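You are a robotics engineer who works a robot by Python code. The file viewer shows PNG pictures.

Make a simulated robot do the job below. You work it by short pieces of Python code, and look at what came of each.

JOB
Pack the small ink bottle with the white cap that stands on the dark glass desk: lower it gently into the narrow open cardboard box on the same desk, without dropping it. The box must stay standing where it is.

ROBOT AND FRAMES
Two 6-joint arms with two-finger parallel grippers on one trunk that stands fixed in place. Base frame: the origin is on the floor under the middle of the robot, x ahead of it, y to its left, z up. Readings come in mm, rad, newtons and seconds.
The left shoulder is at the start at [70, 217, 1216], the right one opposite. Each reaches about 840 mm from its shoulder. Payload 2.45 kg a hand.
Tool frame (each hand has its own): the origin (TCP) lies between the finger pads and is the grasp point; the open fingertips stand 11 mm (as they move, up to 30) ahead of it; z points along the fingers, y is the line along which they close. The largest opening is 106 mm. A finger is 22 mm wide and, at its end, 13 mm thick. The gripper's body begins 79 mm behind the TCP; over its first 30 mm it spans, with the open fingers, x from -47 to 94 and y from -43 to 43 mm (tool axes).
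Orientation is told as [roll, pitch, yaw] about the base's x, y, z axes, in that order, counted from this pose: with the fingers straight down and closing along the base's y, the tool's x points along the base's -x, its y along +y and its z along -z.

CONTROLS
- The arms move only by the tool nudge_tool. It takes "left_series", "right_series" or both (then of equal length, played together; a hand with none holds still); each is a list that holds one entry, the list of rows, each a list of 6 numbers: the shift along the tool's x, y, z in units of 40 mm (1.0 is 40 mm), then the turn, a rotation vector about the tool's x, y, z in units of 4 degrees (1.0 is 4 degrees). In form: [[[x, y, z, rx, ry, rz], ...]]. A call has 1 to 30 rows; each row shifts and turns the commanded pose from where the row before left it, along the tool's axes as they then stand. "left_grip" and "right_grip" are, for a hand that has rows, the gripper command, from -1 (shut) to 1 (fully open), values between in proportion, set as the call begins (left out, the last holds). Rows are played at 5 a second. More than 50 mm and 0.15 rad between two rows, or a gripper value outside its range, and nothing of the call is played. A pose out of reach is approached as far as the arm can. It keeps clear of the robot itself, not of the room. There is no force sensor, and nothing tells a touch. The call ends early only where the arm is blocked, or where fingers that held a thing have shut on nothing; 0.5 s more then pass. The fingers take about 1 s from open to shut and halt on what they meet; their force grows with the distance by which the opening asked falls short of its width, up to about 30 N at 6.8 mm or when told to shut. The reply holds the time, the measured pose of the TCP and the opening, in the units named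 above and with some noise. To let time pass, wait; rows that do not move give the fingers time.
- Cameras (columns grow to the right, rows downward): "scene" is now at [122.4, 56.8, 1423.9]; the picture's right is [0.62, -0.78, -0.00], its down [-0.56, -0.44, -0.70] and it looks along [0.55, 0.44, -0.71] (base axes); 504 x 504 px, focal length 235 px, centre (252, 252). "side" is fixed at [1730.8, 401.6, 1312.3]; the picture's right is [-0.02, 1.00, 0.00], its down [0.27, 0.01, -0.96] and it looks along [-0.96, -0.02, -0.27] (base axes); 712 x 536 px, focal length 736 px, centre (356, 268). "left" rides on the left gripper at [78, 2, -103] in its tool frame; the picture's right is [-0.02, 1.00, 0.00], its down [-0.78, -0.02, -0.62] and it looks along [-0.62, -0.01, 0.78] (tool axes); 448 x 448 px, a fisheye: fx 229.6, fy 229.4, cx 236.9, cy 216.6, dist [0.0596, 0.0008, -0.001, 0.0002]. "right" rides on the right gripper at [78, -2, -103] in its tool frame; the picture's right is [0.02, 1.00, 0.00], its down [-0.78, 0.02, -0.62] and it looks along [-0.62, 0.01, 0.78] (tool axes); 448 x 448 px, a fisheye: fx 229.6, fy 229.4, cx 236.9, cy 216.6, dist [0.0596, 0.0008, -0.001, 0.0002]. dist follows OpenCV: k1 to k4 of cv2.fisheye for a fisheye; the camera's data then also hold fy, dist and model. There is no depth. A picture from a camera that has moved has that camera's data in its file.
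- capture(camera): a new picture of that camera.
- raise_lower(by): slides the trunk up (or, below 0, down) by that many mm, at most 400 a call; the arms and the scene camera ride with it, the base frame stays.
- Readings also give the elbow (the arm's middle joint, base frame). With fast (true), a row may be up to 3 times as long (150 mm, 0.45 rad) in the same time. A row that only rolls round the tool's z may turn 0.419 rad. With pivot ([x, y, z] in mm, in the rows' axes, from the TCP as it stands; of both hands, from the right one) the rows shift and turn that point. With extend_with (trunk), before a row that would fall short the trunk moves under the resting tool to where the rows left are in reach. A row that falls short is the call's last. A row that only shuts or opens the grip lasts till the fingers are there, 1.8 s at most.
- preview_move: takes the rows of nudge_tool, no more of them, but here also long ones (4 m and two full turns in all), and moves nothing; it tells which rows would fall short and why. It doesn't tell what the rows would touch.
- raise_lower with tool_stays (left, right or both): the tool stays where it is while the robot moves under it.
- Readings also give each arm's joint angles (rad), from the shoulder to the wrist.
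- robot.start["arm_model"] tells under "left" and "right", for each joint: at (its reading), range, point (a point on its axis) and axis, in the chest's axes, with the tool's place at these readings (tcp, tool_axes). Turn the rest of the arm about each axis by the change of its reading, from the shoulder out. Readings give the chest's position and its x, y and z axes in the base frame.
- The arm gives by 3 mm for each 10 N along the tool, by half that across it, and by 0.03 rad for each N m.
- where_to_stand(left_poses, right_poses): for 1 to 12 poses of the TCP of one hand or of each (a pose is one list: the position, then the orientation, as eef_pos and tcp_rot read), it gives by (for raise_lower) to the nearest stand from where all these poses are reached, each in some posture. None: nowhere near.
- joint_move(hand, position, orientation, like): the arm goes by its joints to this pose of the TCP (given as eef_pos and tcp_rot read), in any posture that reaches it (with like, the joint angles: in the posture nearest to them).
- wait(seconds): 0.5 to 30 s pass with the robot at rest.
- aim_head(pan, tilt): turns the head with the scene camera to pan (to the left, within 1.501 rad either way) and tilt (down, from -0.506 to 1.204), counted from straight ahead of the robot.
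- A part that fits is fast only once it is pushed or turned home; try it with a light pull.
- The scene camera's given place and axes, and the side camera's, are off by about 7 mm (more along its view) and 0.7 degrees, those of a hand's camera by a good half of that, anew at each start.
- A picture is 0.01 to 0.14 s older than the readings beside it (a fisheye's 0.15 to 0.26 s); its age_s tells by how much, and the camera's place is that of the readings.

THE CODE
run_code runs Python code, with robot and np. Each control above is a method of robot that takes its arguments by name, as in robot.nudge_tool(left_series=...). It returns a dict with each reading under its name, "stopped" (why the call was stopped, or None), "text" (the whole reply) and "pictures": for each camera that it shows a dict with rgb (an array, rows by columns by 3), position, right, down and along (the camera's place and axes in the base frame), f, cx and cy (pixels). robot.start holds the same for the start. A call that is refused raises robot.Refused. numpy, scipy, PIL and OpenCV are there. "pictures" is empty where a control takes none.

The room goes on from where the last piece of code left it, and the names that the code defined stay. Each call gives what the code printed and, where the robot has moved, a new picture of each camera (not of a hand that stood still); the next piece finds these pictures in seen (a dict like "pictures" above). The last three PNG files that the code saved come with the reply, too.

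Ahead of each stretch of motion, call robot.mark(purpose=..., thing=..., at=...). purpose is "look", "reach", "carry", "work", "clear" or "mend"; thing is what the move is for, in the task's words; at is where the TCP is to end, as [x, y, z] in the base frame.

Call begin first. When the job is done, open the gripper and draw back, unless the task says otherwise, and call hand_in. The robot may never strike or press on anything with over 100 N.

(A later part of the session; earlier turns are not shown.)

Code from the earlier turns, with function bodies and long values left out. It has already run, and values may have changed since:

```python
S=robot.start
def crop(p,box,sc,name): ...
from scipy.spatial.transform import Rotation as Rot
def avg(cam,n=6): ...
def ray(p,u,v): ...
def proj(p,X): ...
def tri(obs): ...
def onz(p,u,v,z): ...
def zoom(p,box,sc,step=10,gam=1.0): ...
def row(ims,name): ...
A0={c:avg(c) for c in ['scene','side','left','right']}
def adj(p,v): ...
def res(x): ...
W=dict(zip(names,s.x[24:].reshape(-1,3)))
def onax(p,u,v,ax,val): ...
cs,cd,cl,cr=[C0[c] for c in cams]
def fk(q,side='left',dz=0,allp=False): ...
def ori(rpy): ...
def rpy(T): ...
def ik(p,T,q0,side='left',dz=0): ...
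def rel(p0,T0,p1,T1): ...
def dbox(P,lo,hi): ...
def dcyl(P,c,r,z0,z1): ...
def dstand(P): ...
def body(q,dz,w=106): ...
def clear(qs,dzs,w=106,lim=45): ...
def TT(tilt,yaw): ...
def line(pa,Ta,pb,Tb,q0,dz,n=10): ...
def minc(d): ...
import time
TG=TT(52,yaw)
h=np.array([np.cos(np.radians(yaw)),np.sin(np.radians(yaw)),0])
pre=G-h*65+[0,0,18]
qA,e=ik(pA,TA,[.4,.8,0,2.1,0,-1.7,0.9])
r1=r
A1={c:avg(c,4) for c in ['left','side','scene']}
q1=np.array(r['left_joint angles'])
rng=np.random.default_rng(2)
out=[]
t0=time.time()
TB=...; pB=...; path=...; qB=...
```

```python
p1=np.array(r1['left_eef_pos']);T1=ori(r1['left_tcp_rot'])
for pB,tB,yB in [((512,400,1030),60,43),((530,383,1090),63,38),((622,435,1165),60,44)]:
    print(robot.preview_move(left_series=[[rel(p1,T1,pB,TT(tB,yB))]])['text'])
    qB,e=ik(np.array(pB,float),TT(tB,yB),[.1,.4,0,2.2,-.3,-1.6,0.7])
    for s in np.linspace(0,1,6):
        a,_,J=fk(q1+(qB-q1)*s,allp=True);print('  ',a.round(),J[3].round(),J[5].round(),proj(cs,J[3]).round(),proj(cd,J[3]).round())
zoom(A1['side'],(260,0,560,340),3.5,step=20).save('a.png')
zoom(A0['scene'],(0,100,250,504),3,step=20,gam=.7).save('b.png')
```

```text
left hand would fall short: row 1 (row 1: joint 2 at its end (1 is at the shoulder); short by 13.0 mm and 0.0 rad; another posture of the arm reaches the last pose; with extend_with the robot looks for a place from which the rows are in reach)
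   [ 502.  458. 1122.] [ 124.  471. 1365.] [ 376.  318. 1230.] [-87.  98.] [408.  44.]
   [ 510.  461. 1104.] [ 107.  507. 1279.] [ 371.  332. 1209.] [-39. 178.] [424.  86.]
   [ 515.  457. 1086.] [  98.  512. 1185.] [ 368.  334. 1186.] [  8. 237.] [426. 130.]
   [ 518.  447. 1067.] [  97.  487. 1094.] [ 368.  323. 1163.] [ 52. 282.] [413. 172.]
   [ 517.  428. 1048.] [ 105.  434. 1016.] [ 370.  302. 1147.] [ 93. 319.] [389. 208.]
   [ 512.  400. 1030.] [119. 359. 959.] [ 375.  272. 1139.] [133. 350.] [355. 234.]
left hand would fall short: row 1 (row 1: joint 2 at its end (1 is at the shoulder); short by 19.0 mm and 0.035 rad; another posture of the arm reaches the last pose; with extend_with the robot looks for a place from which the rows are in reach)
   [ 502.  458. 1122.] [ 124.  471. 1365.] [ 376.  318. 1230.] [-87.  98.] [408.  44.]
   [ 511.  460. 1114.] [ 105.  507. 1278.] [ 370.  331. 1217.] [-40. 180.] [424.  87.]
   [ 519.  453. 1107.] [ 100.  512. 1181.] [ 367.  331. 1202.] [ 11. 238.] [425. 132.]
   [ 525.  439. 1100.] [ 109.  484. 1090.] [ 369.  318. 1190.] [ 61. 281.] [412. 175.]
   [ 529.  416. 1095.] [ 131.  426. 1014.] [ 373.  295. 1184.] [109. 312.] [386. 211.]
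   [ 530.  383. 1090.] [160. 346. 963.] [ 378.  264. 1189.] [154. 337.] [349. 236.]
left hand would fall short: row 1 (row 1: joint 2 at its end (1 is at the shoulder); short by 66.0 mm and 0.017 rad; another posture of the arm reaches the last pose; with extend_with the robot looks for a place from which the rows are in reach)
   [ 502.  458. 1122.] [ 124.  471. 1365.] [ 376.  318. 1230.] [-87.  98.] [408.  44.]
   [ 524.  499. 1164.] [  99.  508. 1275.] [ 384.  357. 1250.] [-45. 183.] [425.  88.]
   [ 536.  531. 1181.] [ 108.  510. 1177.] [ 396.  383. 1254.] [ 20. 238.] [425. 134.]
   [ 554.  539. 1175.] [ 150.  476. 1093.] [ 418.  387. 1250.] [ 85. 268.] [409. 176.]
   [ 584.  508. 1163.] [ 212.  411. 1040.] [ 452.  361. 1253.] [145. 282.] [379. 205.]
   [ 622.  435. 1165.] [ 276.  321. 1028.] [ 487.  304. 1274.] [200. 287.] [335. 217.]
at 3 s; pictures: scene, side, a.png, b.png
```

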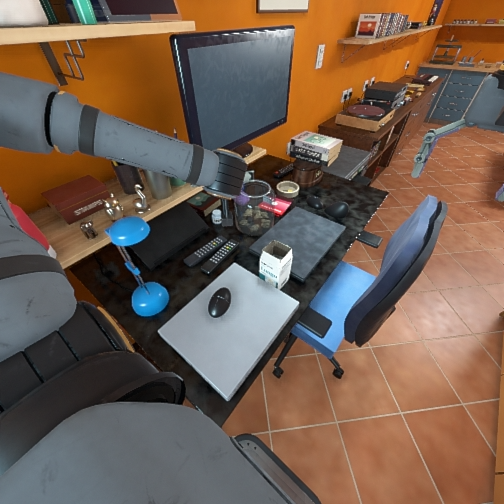

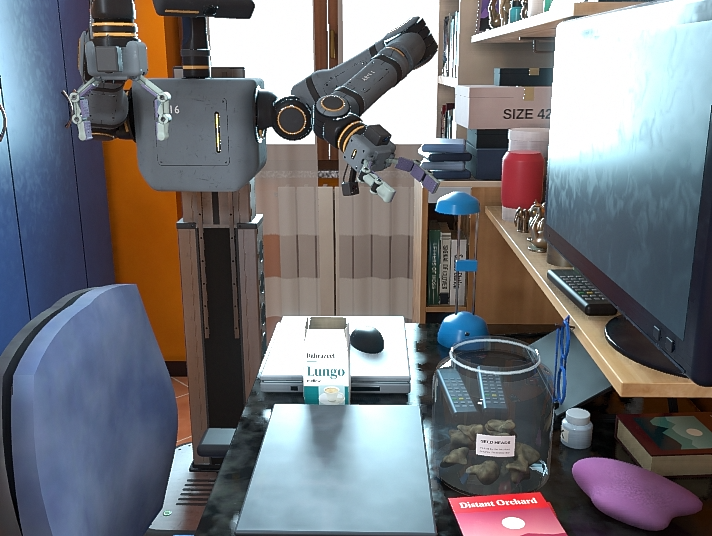

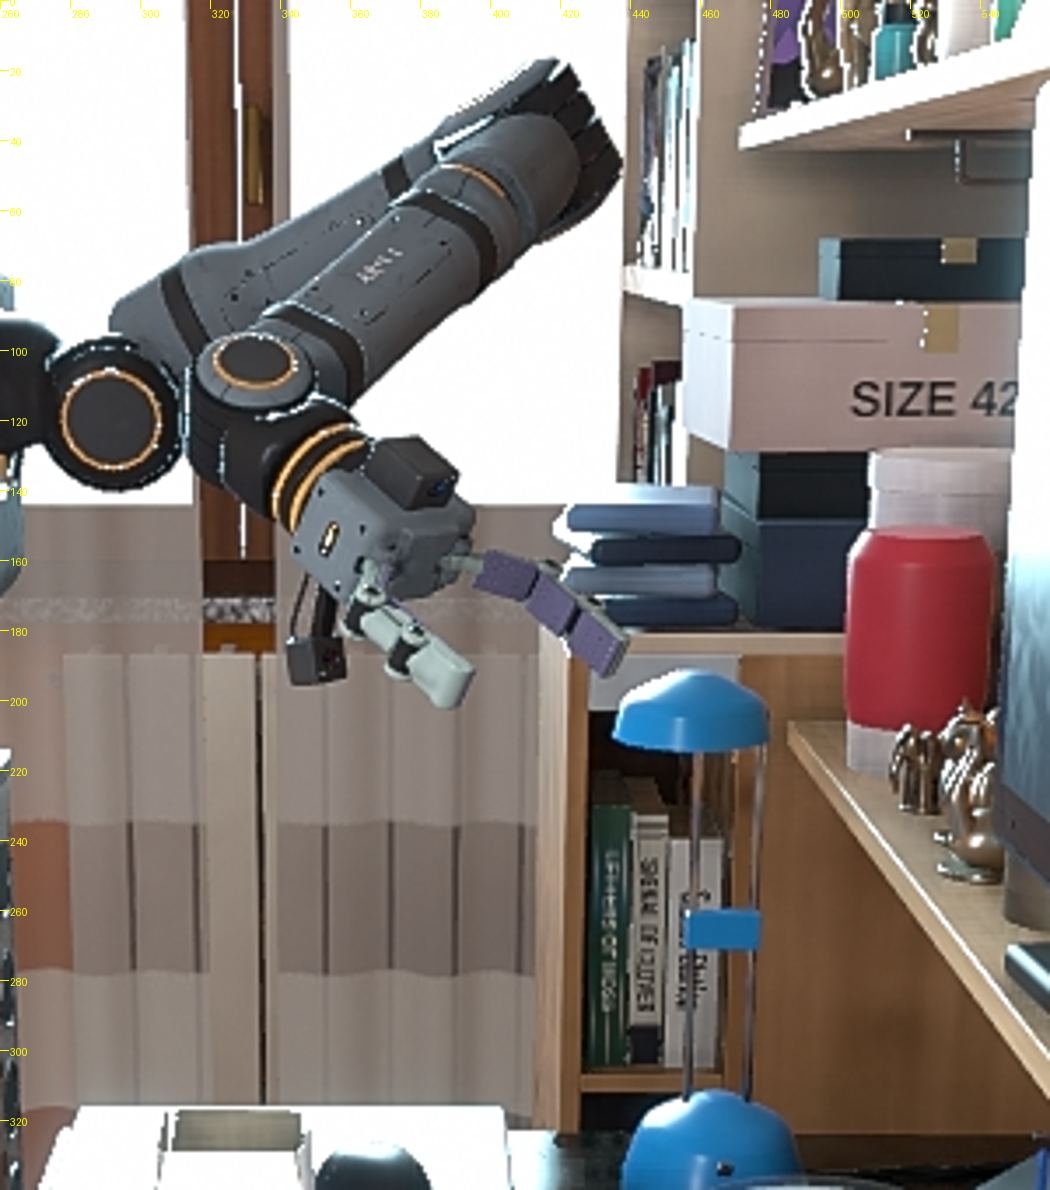

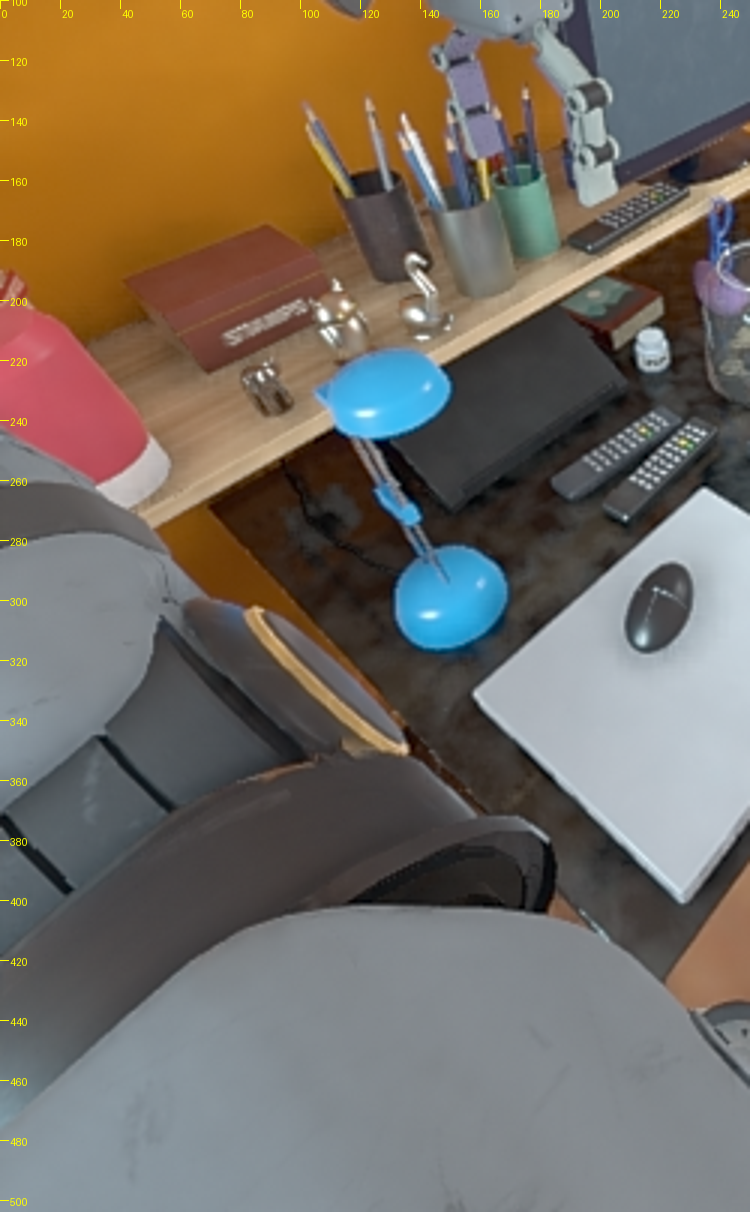

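```python
r=robot.raise_lower(by=90);print(r['left_eef_pos'],r['chest position'],r['stopped'])
dz=r['chest position'][2]-S['chest position'][2]
for pB,tB,yB in [((545,400,1140+dz),62,38),((530,383,1090+dz),63,38),((622,435,1165+dz),60,44)]:
    pB=np.array(pB,float);TB=TT(tB,yB);qB,e=ik(pB,TB,[.3,.4,0,2.2,-.3,-1.6,0.7])
    path=[q1+(qB-q1)*s for s in np.linspace(0,1,25)];print(qB,clear(path,dz,lim=120),clear([qB],-155,lim=80))
pB=np.array([515,450,1118+dz]);TB=TT(58,46);qB,e=ik(pB,TB,[.3,.8,0,2.2,0,-1.7,0.9])
path=[q1+(qB-q1)*s for s in np.linspace(0,1,25)];print(qB,clear(path,dz,lim=120),clear([qB]*10,np.linspace(dz,-160,10),lim=80))
```

```text
[505.2, 460.3, 1207.1] [5.0, 2.0, 1307.2] None
[ 0.739  0.458  0.     2.142 -0.136 -1.937  0.408] {'ushelf': (109, 'upper', 6), 'lamp': (68, 'upper', 19), 'stem': (113, 'upper', 18)} {'desk': (78, 'upper', 0), 'slap': (42, 'upper', 0), 'mouse': (21, 'upper', 0)}
[ 0.534  0.431  0.     2.266 -0.195 -1.871  0.474] {'ushelf': (109, 'upper', 5), 'lamp': (73, 'upper', 19), 'stem': (113, 'upper', 18)} {'desk': (38, 'upper', 0), 'slap': (2, 'upper', 0), 'mouse': (33, 'upper', 0)}
[ 0.984  0.32   0.     1.717 -0.334 -1.78   0.348] {'ushelf': (90, 'tip', 13), 'mon': (98, 'tip', 17), 'lamp': (72, 'upper', 17), 'stem': (117, 'upper', 16)} {'mouse': (61, 'upper', 0)}
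[ 0.651  0.755  0.     2.144  0.098 -1.993  0.671] {'ushelf': (108, 'upper', 7), 'lamp': (69, 'upper', 23), 'stem': (115, 'upper', 21)} {'lamp': (47, 'upper', 3), 'slap': (60, 'upper', 9), 'mouse': (66, 'upper', 9)}
at 5 s; pictures: scene, right, left, side
```

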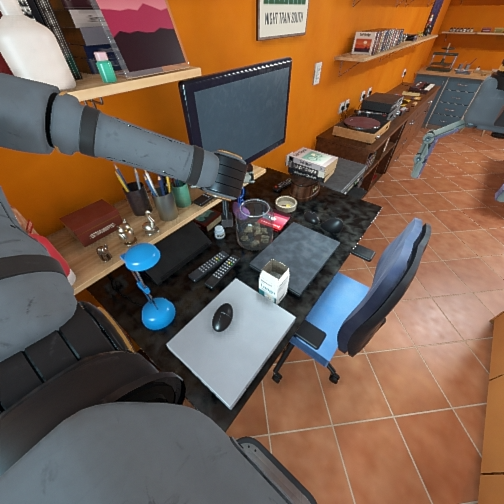

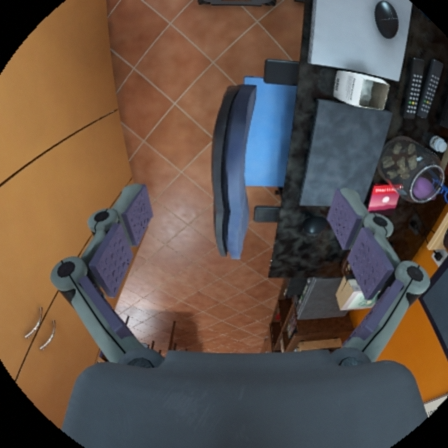

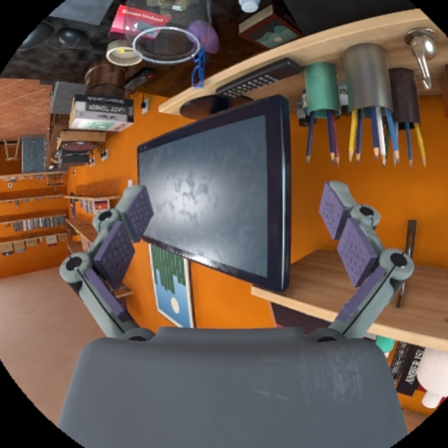

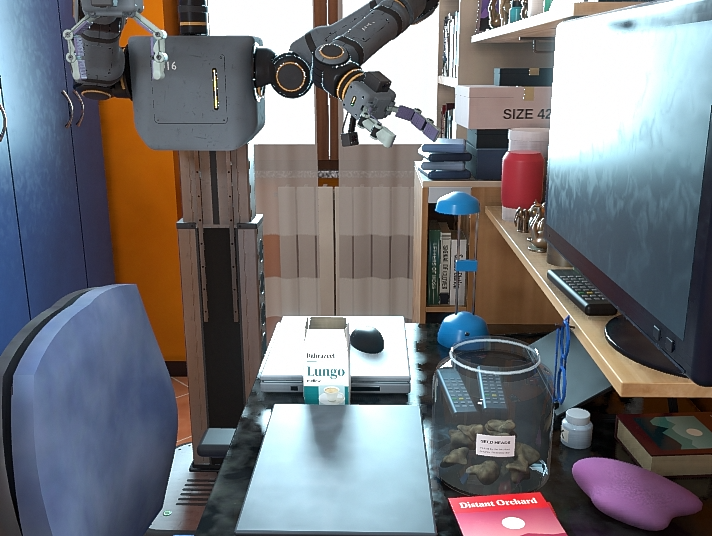

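```python
A2={c:avg(c,4) for c in ['right','scene']}
pB=np.array(r['left_eef_pos']);TB=ori(r['left_tcp_rot']);qB,e=ik(pB,TB,qA,dz=dz)
path=[q1+(qB-q1)*s for s in np.linspace(0,1,25)];print(qB,clear(path,dz,lim=130))
try:
    r=robot.joint_move(hand="left",position=pB.tolist(),orientation=rpy(TB).tolist(),like=qB.tolist());print(r['text'])
except robot.Refused as ex: print('refused',ex)
```

```text
[ 0.247  0.99   0.     2.229  0.173 -1.768  1.046] {'ushelf': (109, 'upper', 8), 'lamp': (88, 'upper', 24), 'stem': (120, 'upper', 24)}
clock: 5.8
left_eef_pos: [504.6, 460.6, 1206.8]
left_tcp_rot: [0.01, -1.046, 0.83]
left_gripper_width: 106.0
left_joint angles: [-0.166, 2.114, 0.0, 2.246, 0.78, -1.274, 1.939]
left_elbow: [126.4, 471.9, 1453.9]
right_eef_pos: [606.6, 17.9, 1309.7]
right_tcp_rot: [-0.002, 0.003, 0.0]
right_gripper_width: 106.3
right_joint angles: [1.923, -0.38, 0.0, 0.082, 0.14, -1.977, 0.415]
right_elbow: [320.6, -106.0, 1430.5]
trunk travel left (down, up): [-778.0, 162.0]
chest position: [4.8, 2.0, 1307.2]
chest axes: [[1.0, 0.0, -0.0032], [0.0, 1.0, -0.0017], [0.0032, 0.0017, 1.0]]
head pan, tilt: [0.67, 0.787]
at 6 s; pictures: scene, side
```

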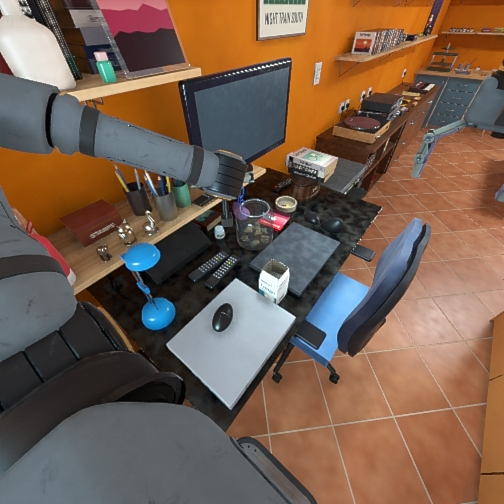

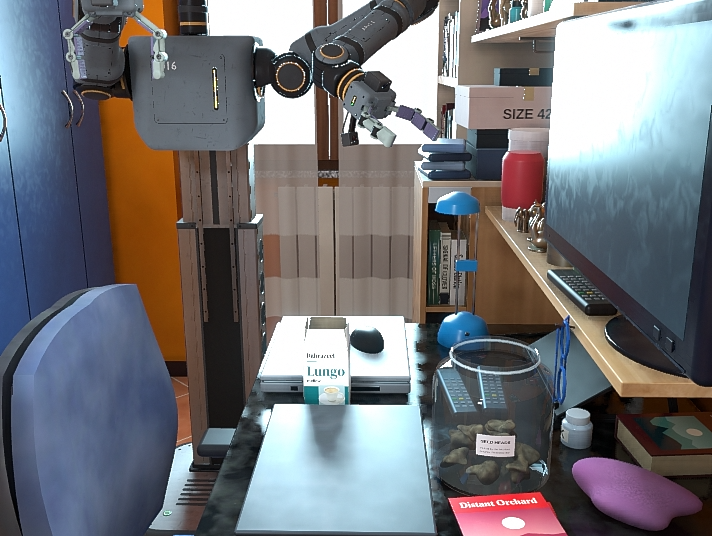

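```python
for pB,tB,yB in [((622,450,1175),62,44),((580,420,1130),62,40),((530,383,1090),63,38),((650,420,1180),70,35),((620,350,1100),70,20)]:
    pB=np.array(pB,float)+[0,0,dz];TB=TT(tB,yB);qB,e=ik(pB,TB,[.5,.4,0,2.0,-.3,-1.6,0.7],dz=dz)
    path=[q1+(qB-q1)*s for s in np.linspace(0,1,25)];print(qB,clear(path,dz,lim=120),clear([qB],-155,lim=60))
    if qB[1]>0.53: continue
    try:
        r=robot.joint_move(hand="left",position=pB.tolist(),orientation=rpy(TB).tolist(),like=qB.tolist());print(r['text']);break
    except robot.Refused as ex: print('refused',ex)
```

```text
[ 0.723  0.413  0.     1.809 -0.255 -1.635  0.496] {'ushelf': (109, 'upper', 5), 'mon': (101, 'tip', 17), 'lamp': (68, 'upper', 18), 'stem': (112, 'upper', 17)} {'slap': (34, 'upper', 0), 'mouse': (17, 'upper', 0)}
refused it found no way there; nothing moved
[ 0.479  0.48   0.     2.054 -0.168 -1.652  0.581] {'ushelf': (109, 'upper', 5), 'lamp': (74, 'upper', 19), 'stem': (114, 'upper', 18)} {'desk': (35, 'upper', 0), 'box': (56, 'tip', 0), 'slap': (-1, 'upper', 0), 'mouse': (25, 'elbow', 0)}
refused it found no way there; nothing moved
[ 0.23   0.451  0.     2.284 -0.234 -1.643  0.64 ] {'ushelf': (109, 'upper', 5), 'lamp': (87, 'elbow', 18)} {'desk': (1, 'upper', 0), 'box': (13, 'tip', 0), 'slap': (-35, 'upper', 0), 'mouse': (38, 'elbow', 0)}
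refused it found no way there; nothing moved
[ 0.662  0.368  0.     1.839 -0.24  -1.422  0.446] {'ushelf': (109, 'upper', 5), 'mon': (104, 'tip', 15), 'lamp': (69, 'upper', 18), 'stem': (112, 'upper', 17)} {'desk': (54, 'upper', 0), 'box': (54, 'cam', 0), 'slap': (18, 'upper', 0), 'mouse': (16, 'upper', 0)}
refused it found no way there; nothing moved
[ 0.323  0.391  0.     2.077 -0.069 -1.258  0.444] {'ushelf': (109, 'upper', 5), 'lamp': (77, 'elbow', 18)} {'desk': (4, 'upper', 0), 'box': (22, 'cam', 0), 'slap': (-32, 'upper', 0), 'mouse': (15, 'elbow', 0)}
refused it found no way there; nothing moved
at 6 s; pictures: scene, side
```

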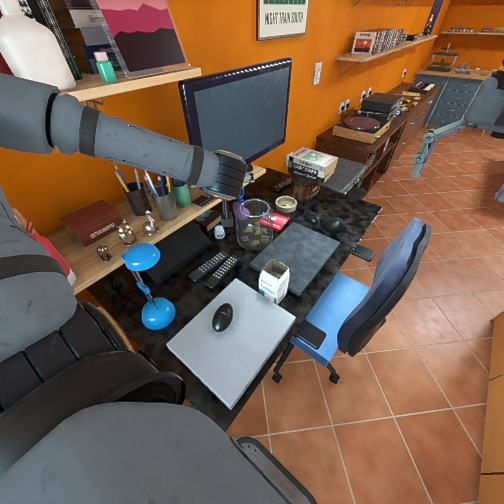

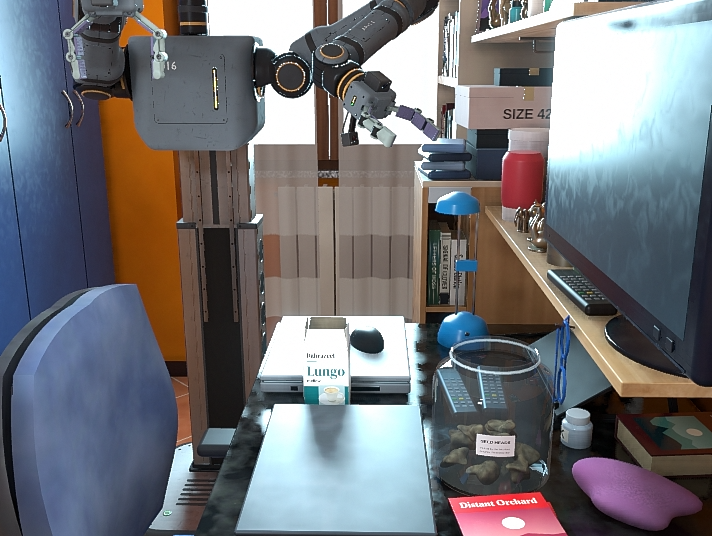

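```python
for pB,tB,yB in [((622,450,1175),62,44),((580,420,1130),62,40)]:
    pB=np.array(pB,float)+[0,0,dz];TB=TT(tB,yB)
    t0=time.time()
    try:
        r=robot.joint_move(hand="left",position=pB.tolist(),orientation=rpy(TB).tolist());print(r['text']);break
    except robot.Refused as ex: print('refused',ex,time.time()-t0)
```

```text
refused it found no way there; nothing moved 0.16993331909179688
refused it found no way there; nothing moved 0.1421046257019043
at 6 s; pictures: scene, side
```

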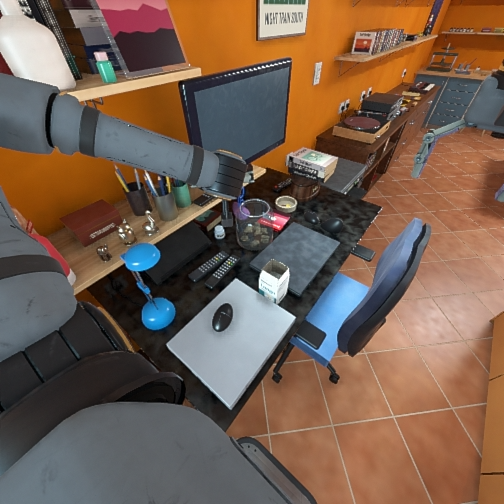

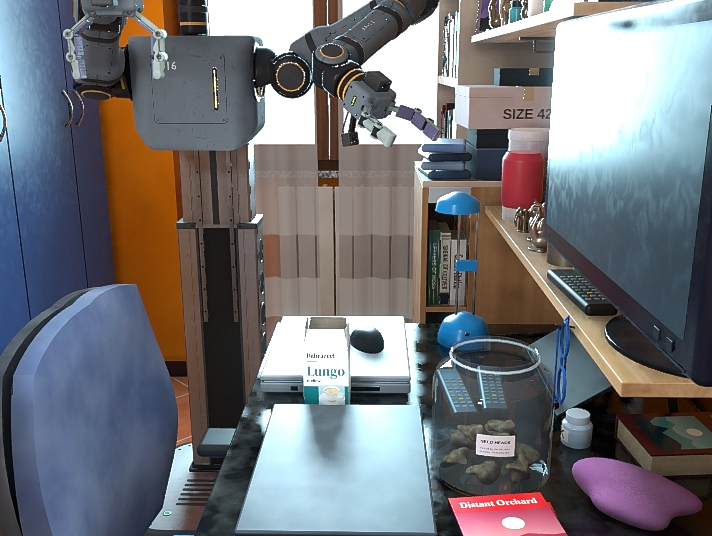

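```python
pc=np.array(r['left_eef_pos']);Tc=ori(r['left_tcp_rot']);qc=np.array(r['left_joint angles'])
off=pc-fk(qc,dz=dz)[0];print(off)
def rows_of(p,T,poses):
    out=[]
    for a,B in poses: out.append([float(v) for v in rel(p,T,a,B)]);p,T=np.array(a),B
    return out
def orth(B): return Rot.from_matrix(B).as_matrix()
for qE in ([0.479,0.40,0,2.054,-0.168,-1.652,0.581],[-0.1,0.3,0,2.2,-0.4,-1.4,0.8]):
  qE=np.array(qE)
  for ov in (-4,0,3,6):
    poses=[]
    for s in np.linspace(0,1,25)[1:]:
        q=qc+(qE-qc)*s;a,B=fk(q,dz=dz);poses.append((a+off+[0,ov*np.exp(-((q[1]-1.57)/.35)**2),0],orth(B)))
    print(qE[0],ov,robot.preview_move(left_series=[rows_of(pc,Tc,poses)])['text'])
```

```text
[ 3.026  2.052 -3.932]
0.479 -4 left hand would fall short: row 22, 23, 24 (row 22: joint 2 at its end (1 is at the shoulder); short by 7.0 mm and 0.017 rad; another posture of the arm reaches the last pose; with extend_with the robot looks for a place from which the rows are in reach)
0.479 0 left hand would fall short: row 22, 23, 24 (row 22: joint 2 at its end (1 is at the shoulder); short by 7.0 mm and 0.0 rad; another posture of the arm reaches the last pose; with extend_with the robot looks for a place from which the rows are in reach)
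0.479 3 every row is in reach
0.479 6 every row is in reach
-0.1 -4 left hand would fall short: row 21, 22, 23, 24 (row 21: joint 2 at its end (1 is at the shoulder); short by 7.0 mm and 0.017 rad; another posture of the arm reaches the last pose; with extend_with the robot looks for a place from which the rows are in reach)
-0.1 0 left hand would fall short: row 21, 22, 23, 24 (row 21: joint 2 at its end (1 is at the shoulder); short by 7.0 mm and 0.017 rad; another posture of the arm reaches the last pose; with extend_with the robot looks for a place from which the rows are in reach)
-0.1 3 every row is in reach
-0.1 6 every row is in reach
at 6 s; pictures: scene, side
```

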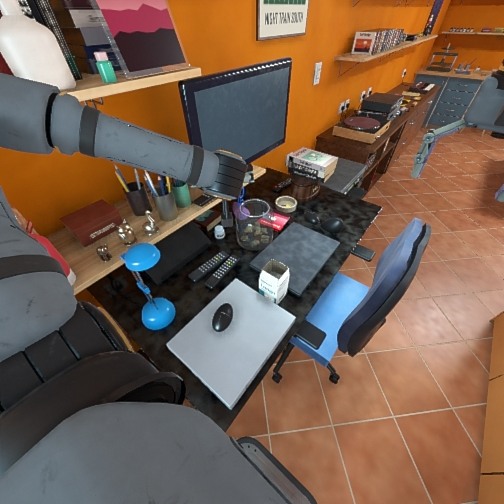

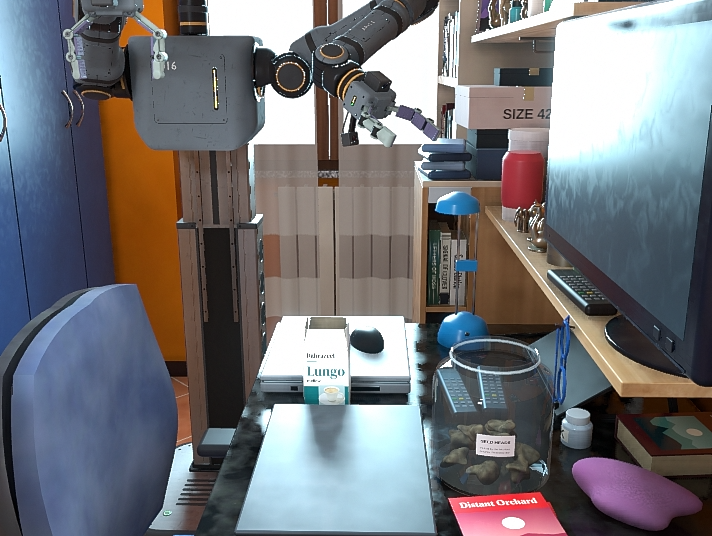

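```python
def cross_rows(q1e,ov,n,q2e=0.9):
    qE=np.array([q1e,q2e,0,2.22,0,0,0]);w0=fk(qc,dz=dz,allp=True)[2][5];poses=[]
    for s in np.linspace(0,1,n+1)[1:]:
        q=qc+(qE-qc)*s;w=fk(q,dz=dz,allp=True)[2][5]
        poses.append((pc+w-w0+[0,ov*np.exp(-((q[1]-1.57)/.35)**2),0],Tc))
    return poses
for q1e in (0.1,0.18,0.25):
  for ov in (2,4,6,8):
    for n in (12,16):
        poses=cross_rows(q1e,ov,n);chk=[(poses[-1][0]+[0,-k*20,0],Tc) for k in (1,2,3,4)]
        print(q1e,ov,n,poses[-1][0].round(),robot.preview_move(left_series=[rows_of(pc,Tc,poses+chk)])['text'][:110])
```

```text
0.1 2 12 [ 509.  458. 1148.] left hand would fall short: row 14, 15, 16 (row 14: joint 2 at its end (1 is at the shoulder); short by 6.0 mm
0.1 2 16 [ 509.  458. 1148.] left hand would fall short: row 18, 19, 20 (row 18: joint 2 at its end (1 is at the shoulder); short by 5.0 mm
0.1 4 12 [ 509.  458. 1148.] every row is in reach
0.1 4 16 [ 509.  458. 1148.] every row is in reach
0.1 6 12 [ 509.  458. 1148.] every row is in reach
0.1 6 16 [ 509.  458. 1148.] every row is in reach
0.1 8 12 [ 509.  458. 1148.] left hand would fall short: row 5 (row 5: the arm can't take that pose from this posture; short by 4.0 mm and 
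0.1 8 16 [ 509.  458. 1148.] left hand would fall short: row 7 (row 7: the arm can't take that pose from this posture; short by 5.0 mm and 
0.18 2 12 [ 512.  458. 1173.] left hand would fall short: row 14, 15, 16 (row 14: joint 2 at its end (1 is at the shoulder); short by 6.0 mm
0.18 2 16 [ 512.  458. 1173.] left hand would fall short: row 18, 19, 20 (row 18: joint 2 at its end (1 is at the shoulder); short by 5.0 mm
0.18 4 12 [ 512.  458. 1173.] every row is in reach
0.18 4 16 [ 512.  458. 1173.] every row is in reach
0.18 6 12 [ 512.  458. 1173.] every row is in reach
0.18 6 16 [ 512.  458. 1173.] every row is in reach
0.18 8 12 [ 512.  458. 1173.] every row is in reach
0.18 8 16 [ 512.  458. 1173.] left hand would fall short: row 7 (row 7: the arm can't take that pose from this posture; short by 4.0 mm and 
0.25 2 12 [ 513.  458. 1195.] left hand would fall short: row 14, 15, 16 (row 14: joint 2 at its end (1 is at the shoulder); short by 6.0 mm
0.25 2 16 [ 513.  458. 1195.] left hand would fall short: row 18, 19, 20 (row 18: joint 2 at its end (1 is at the shoulder); short by 6.0 mm
0.25 4 12 [ 513.  458. 1195.] every row is in reach
0.25 4 16 [ 513.  458. 1195.] every row is in reach
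0.25 6 12 [ 513.  458. 1195.] every row is in reach
0.25 6 16 [ 513.  458. 1195.] every row is in reach
0.25 8 12 [ 513.  458. 1195.] every row is in reach
0.25 8 16 [ 513.  458. 1195.] left hand would fall short: row 7 (row 7: the arm can't take that pose from this posture; short by 3.0 mm and
at 6 s; pictures: scene, side
```

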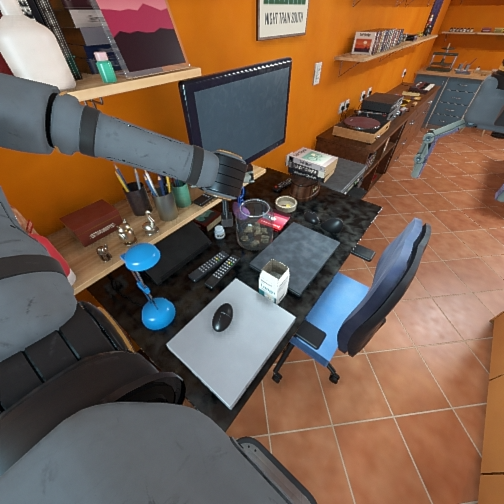

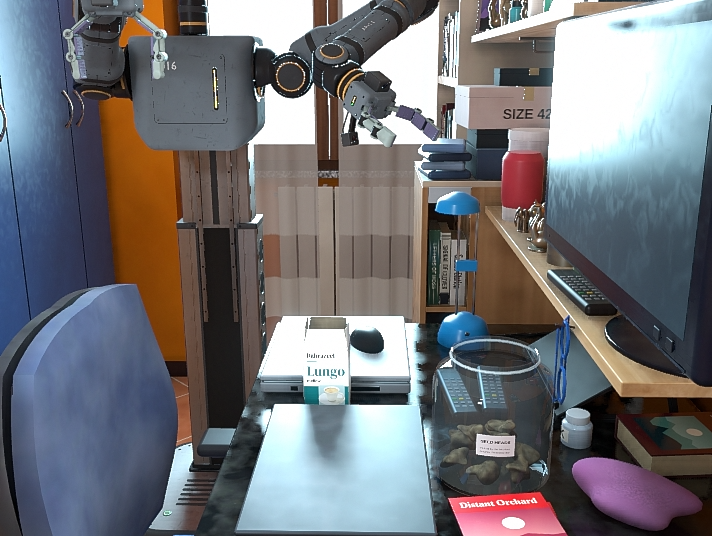

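```python
def grip(w): return float(np.clip(w/53-1,-1,1))
def show(r): print({k:r[k] for k in ['stopped','clock','left_eef_pos','left_tcp_rot','left_gripper_width','left_joint angles','left_elbow','chest position','right_eef_pos']})
poses=cross_rows(0.23,5,14,0.93)
r=robot.nudge_tool(left_series=[rows_of(pc,Tc,poses)],left_grip=grip(66));print(r['text'])
```

```text
clock: 9.2
left_eef_pos: [512.8, 459.7, 1191.2]
left_tcp_rot: [0.009, -1.043, 0.827]
left_gripper_width: 66.1
left_joint angles: [0.232, 0.939, 0.0, 2.22, 0.122, -1.751, 1.023]
left_elbow: [138.0, 459.6, 1142.8]
right_eef_pos: [607.0, 17.6, 1309.7]
right_tcp_rot: [-0.002, 0.003, 0.0]
right_gripper_width: 106.3
right_joint angles: [1.906, -0.382, 0.0, 0.113, 0.134, -1.993, 0.417]
right_elbow: [321.1, -109.2, 1424.8]
left joints allow a turn about the tool's z of: [4.014, -1.92]
trunk travel left (down, up): [-778.0, 162.0]
chest position: [4.9, 1.8, 1305.5]
chest axes: [[1.0, 0.0, -0.0034], [0.0, 1.0, -0.0015], [0.0034, 0.0015, 1.0]]
head pan, tilt: [0.67, 0.787]
at 9 s; pictures: scene, left, side
```

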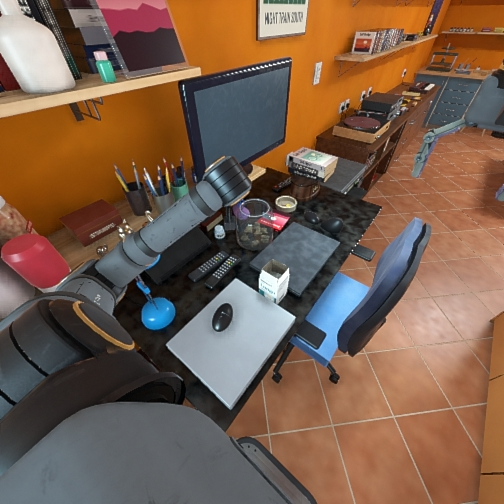

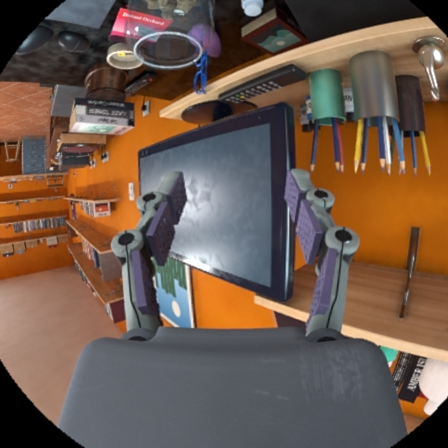

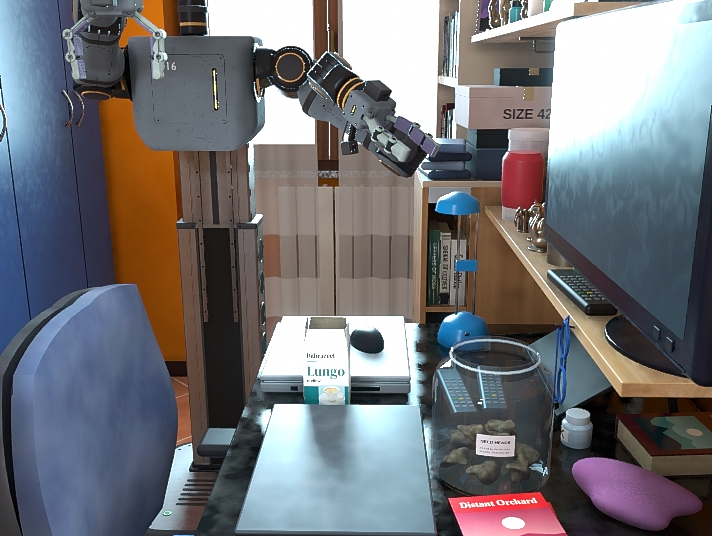

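```python
qc=np.array(r['left_joint angles']);dz=r['chest position'][2]-S['chest position'][2]
c=clear([qc]*12,np.linspace(dz,dz-250,12),66,lim=70);print(c,onax(cd,136.5,284.3,1,35))
if minc(c)[1][0]>25:
    r=robot.raise_lower(by=-250);show(r)
```

```text
{'lamp': (44, 'elbow', 5), 'box': (59, 'fing', 11), 'slap': (51, 'upper', 11)} [649.7  35.  995.7]
{'stopped': None, 'clock': 12.9, 'left_eef_pos': [512.6, 460.3, 941.5], 'left_tcp_rot': [0.014, -1.044, 0.827], 'left_gripper_width': 66.1, 'left_joint angles': [0.237, 0.93, 0.0, 2.218, 0.113, -1.754, 1.012], 'left_elbow': [140.4, 456.0, 891.5], 'chest position': [3.0, 1.1, 1054.6], 'right_eef_pos': [606.2, 16.9, 1060.5]}
at 13 s; pictures: scene, right, left, side
```

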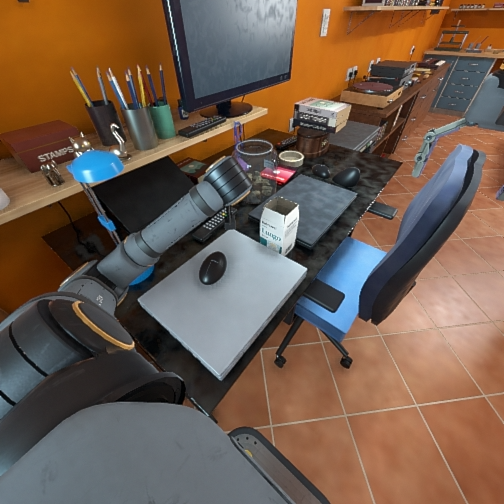

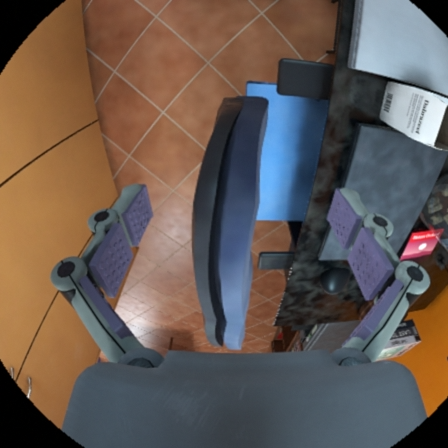

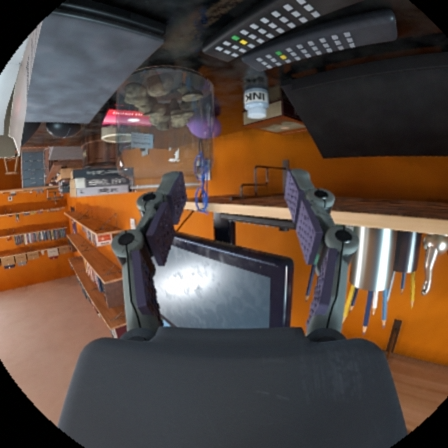

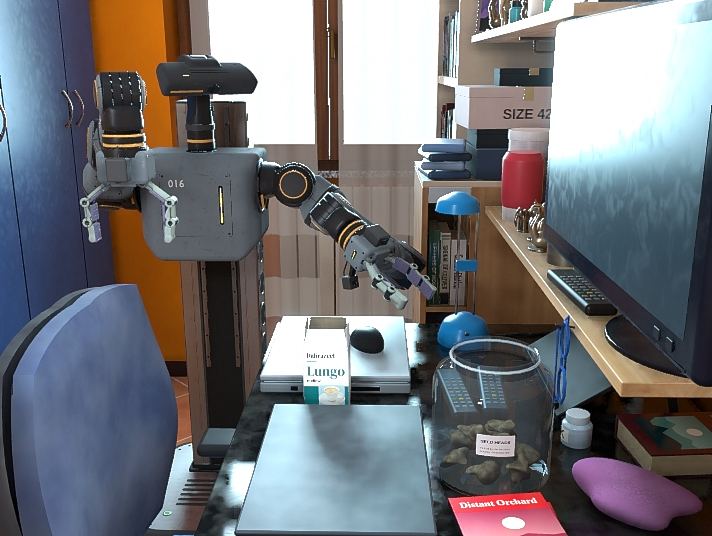

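```python
r3=r;A3={c:avg(c,5) for c in ['left','scene','side']}
def toolcam(p,rr):
    P=np.array(rr['left_eef_pos']);T=ori(rr['left_tcp_rot']);q=dict(p);q['position']=T.T@(p['position']-P)
    for k in ['right','down','along']:q[k]=T.T@p[k]
    return q
for p,rr in [(A0['left'],S),(A1['left'],r1),(A3['left'],r3)]:
    t=toolcam(p,rr);print(t['position'],t['right'],t['down'],t['along'])
tc=toolcam(A0['left'],S)
for uv,y in [((145.3,185.2),-53),((153.3,212.5),-53),((127.5,213.3),-53),((138.5,243),-53),((325.7,181),53),((318.7,210),53),((344,209.7),53),((333.7,239.7),53)]:
    print(uv,onax(tc,*uv,1,y))
row([zoom(A3['left'],(230,75,285,130),13),zoom(A3['scene'],(250,185,310,255),11)],'a.png')
row([zoom(A3['left'],(110,160,200,270),8),zoom(A3['left'],(275,160,365,270),8)],'b.png')
print(proj(A3['left'],W['cap']),proj(A1['left'],W['cap']))
```

```text
[  75.6      2.207 -103.396] [-0.022  1.     0.001] [-0.782 -0.017 -0.623] [-0.623 -0.015  0.782]
[  75.684    0.874 -103.978] [-0.022  1.     0.003] [-0.783 -0.016 -0.622] [-0.622 -0.016  0.783]
[  76.388    0.491 -105.284] [-0.022  1.    -0.   ] [-0.783 -0.017 -0.622] [-0.622 -0.013  0.783]
(145.3, 185.2) [ 11.5 -53.    8.1]
(153.3, 212.5) [ -8.9 -53.    8.3]
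(127.5, 213.3) [ 12.3 -53.  -19.8]
(138.5, 243) [ -7.6 -53.  -20.4]
(325.7, 181) [10.6 53.  10.5]
(318.7, 210) [-11.3  53.   11.2]
(344, 209.7) [ 11.5  53.  -18.8]
(333.7, 239.7) [ -9.3  53.  -18.4]
[258.257 118.205] [252.376  39.475]
at 13 s; pictures: a.png, b.png
```

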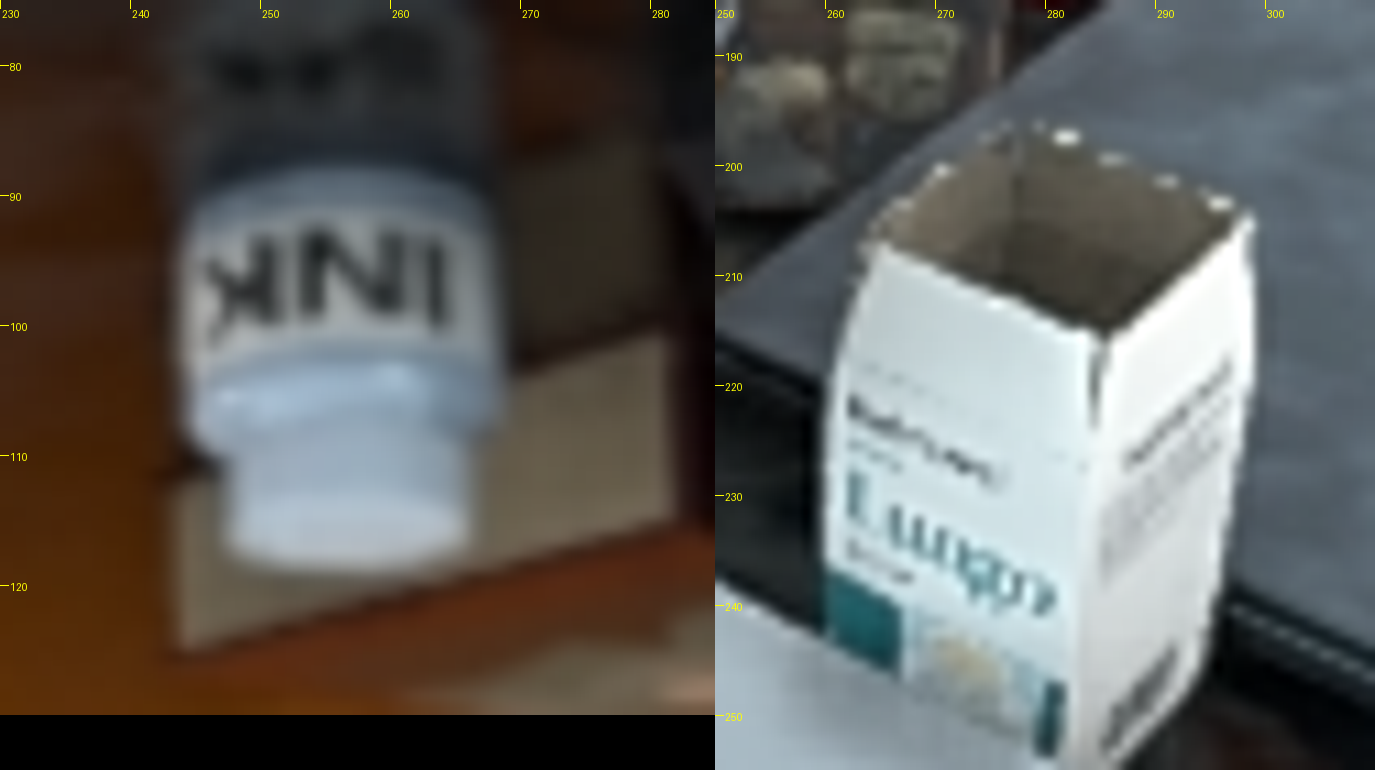

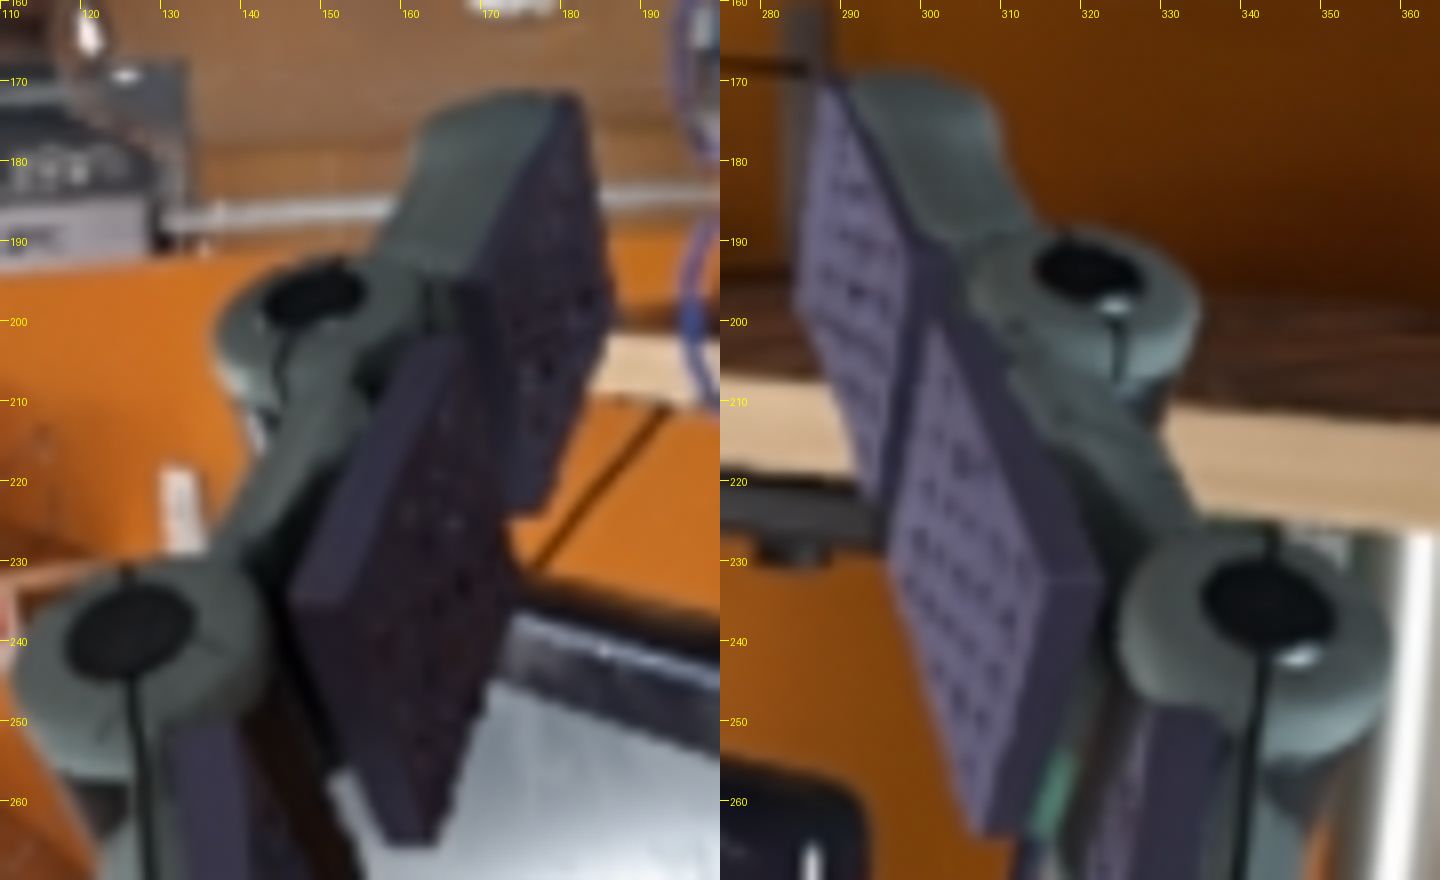

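```python
print(tri([(A3['left'],256.8,116),(A1['left'],251.8,38.8)]))
cap,e=tri([(A3['left'],256.8,116),(A1['left'],251.8,38.8),(cd,578.2,413.2)]);print(cap,e)
def cur(r): return np.array(r['left_eef_pos']),ori(r['left_tcp_rot']),np.array(r['left_joint angles']),r['chest position'][2]-S['chest position'][2]
def interp(pa,Ta,pb,Tb,n,ease=True):
    rv=Rot.from_matrix(Tb@Ta.T).as_rotvec();ss=np.linspace(0,1,n+1)[1:]
    if ease: ss=0.35*ss+0.65*(3*ss**2-2*ss**3)
    return [(np.array(pa)+(np.array(pb)-pa)*s,Rot.from_rotvec(rv*s).as_matrix()@Ta) for s in ss]
def check(poses,r,w=66,lim=45):
    p,T,q,dz=cur(r);off=p-fk(q,dz=dz)[0];qs=[];em=0
    for a,B in poses: q,e=ik(a-off,B,q,dz=dz);qs.append(q);em=max(em,e)
    print('ikerr',round(em,1),'qend',q,clear(qs,dz,w,lim));print(robot.preview_move(left_series=[rows_of(p,T,poses)])['text'])
yaw=45;TG=TT(53,yaw);G=cap+[0,0,-11.5]-TG@[11,0,30];pre=G-h*60+[0,0,15]
pc,Tc,qc,dz=cur(r)
poses=interp(pc,Tc,pre,TG,12);check(poses+interp(pre,TG,G,TG,5),r);print(G,pre)
```

```text
(array([693.9, 719.9, 797. ]), [array([ 0.4, -0. ]), array([-0.3,  0. ])])
[688.9 714.4 801.7] [array([0.7, 1.2]), array([-0.1, -0.2]), array([-0.7,  1.4])]
ikerr 0.0 qend [ 0.972  0.67   0.     0.592  0.083 -0.774  0.347] {'desk': (41, 'tip', 16), 'shelf': (33, 'body', 14), 'jar': (24, 'fing', 16), 'mouse': (43, 'elbow', 13), 'rem': (27, 'cam', 16), 'stand': (17, 'tip', 14), 'book': (35, 'tip', 16)}
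every row is in reach
[676.639 702.139 817.039] [634.213 659.713 832.039]
at 13 s; pictures: scene, side
```

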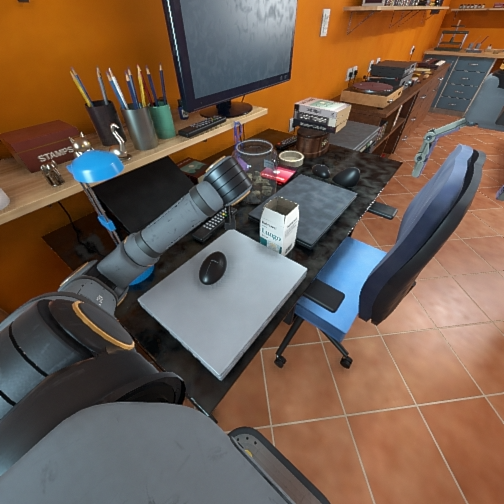

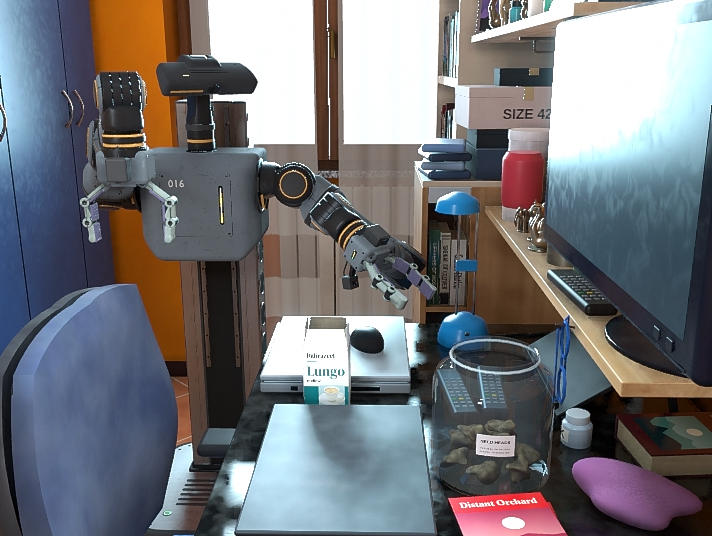

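```python
def go(poses,g=None,frm=None):
    global r
    p,T=cur(r)[:2] if frm is None else frm
    kw={} if g is None else dict(left_grip=g)
    r=robot.nudge_tool(left_series=[rows_of(p,T,poses)],**kw);show(r);print('err',np.array(r['left_eef_pos'])-poses[-1][0],Rot.from_matrix(ori(r['left_tcp_rot'])@poses[-1][1].T).as_rotvec())
go(poses,grip(58))
r4=r;A4={c:avg(c,5) for c in ['left','side']}
row([zoom(A4['left'],(170,60,300,220),6),zoom(A4['side'],(480,340,610,470),6)],'a.png')
```

```text
{'stopped': None, 'clock': 16.6, 'left_eef_pos': [633.5, 658.9, 832.5], 'left_tcp_rot': [0.004, -0.928, 0.784], 'left_gripper_width': 58.0, 'left_joint angles': [0.586, 0.785, 0.0, 1.175, 0.197, -1.04, 0.564], 'left_elbow': [213.4, 424.7, 897.9], 'chest position': [3.5, 1.5, 1054.6], 'right_eef_pos': [606.7, 17.2, 1060.5]}
err [-0.713 -0.813  0.461] [ 0.004 -0.     0.002]
at 17 s; pictures: scene, left, side, a.png
```

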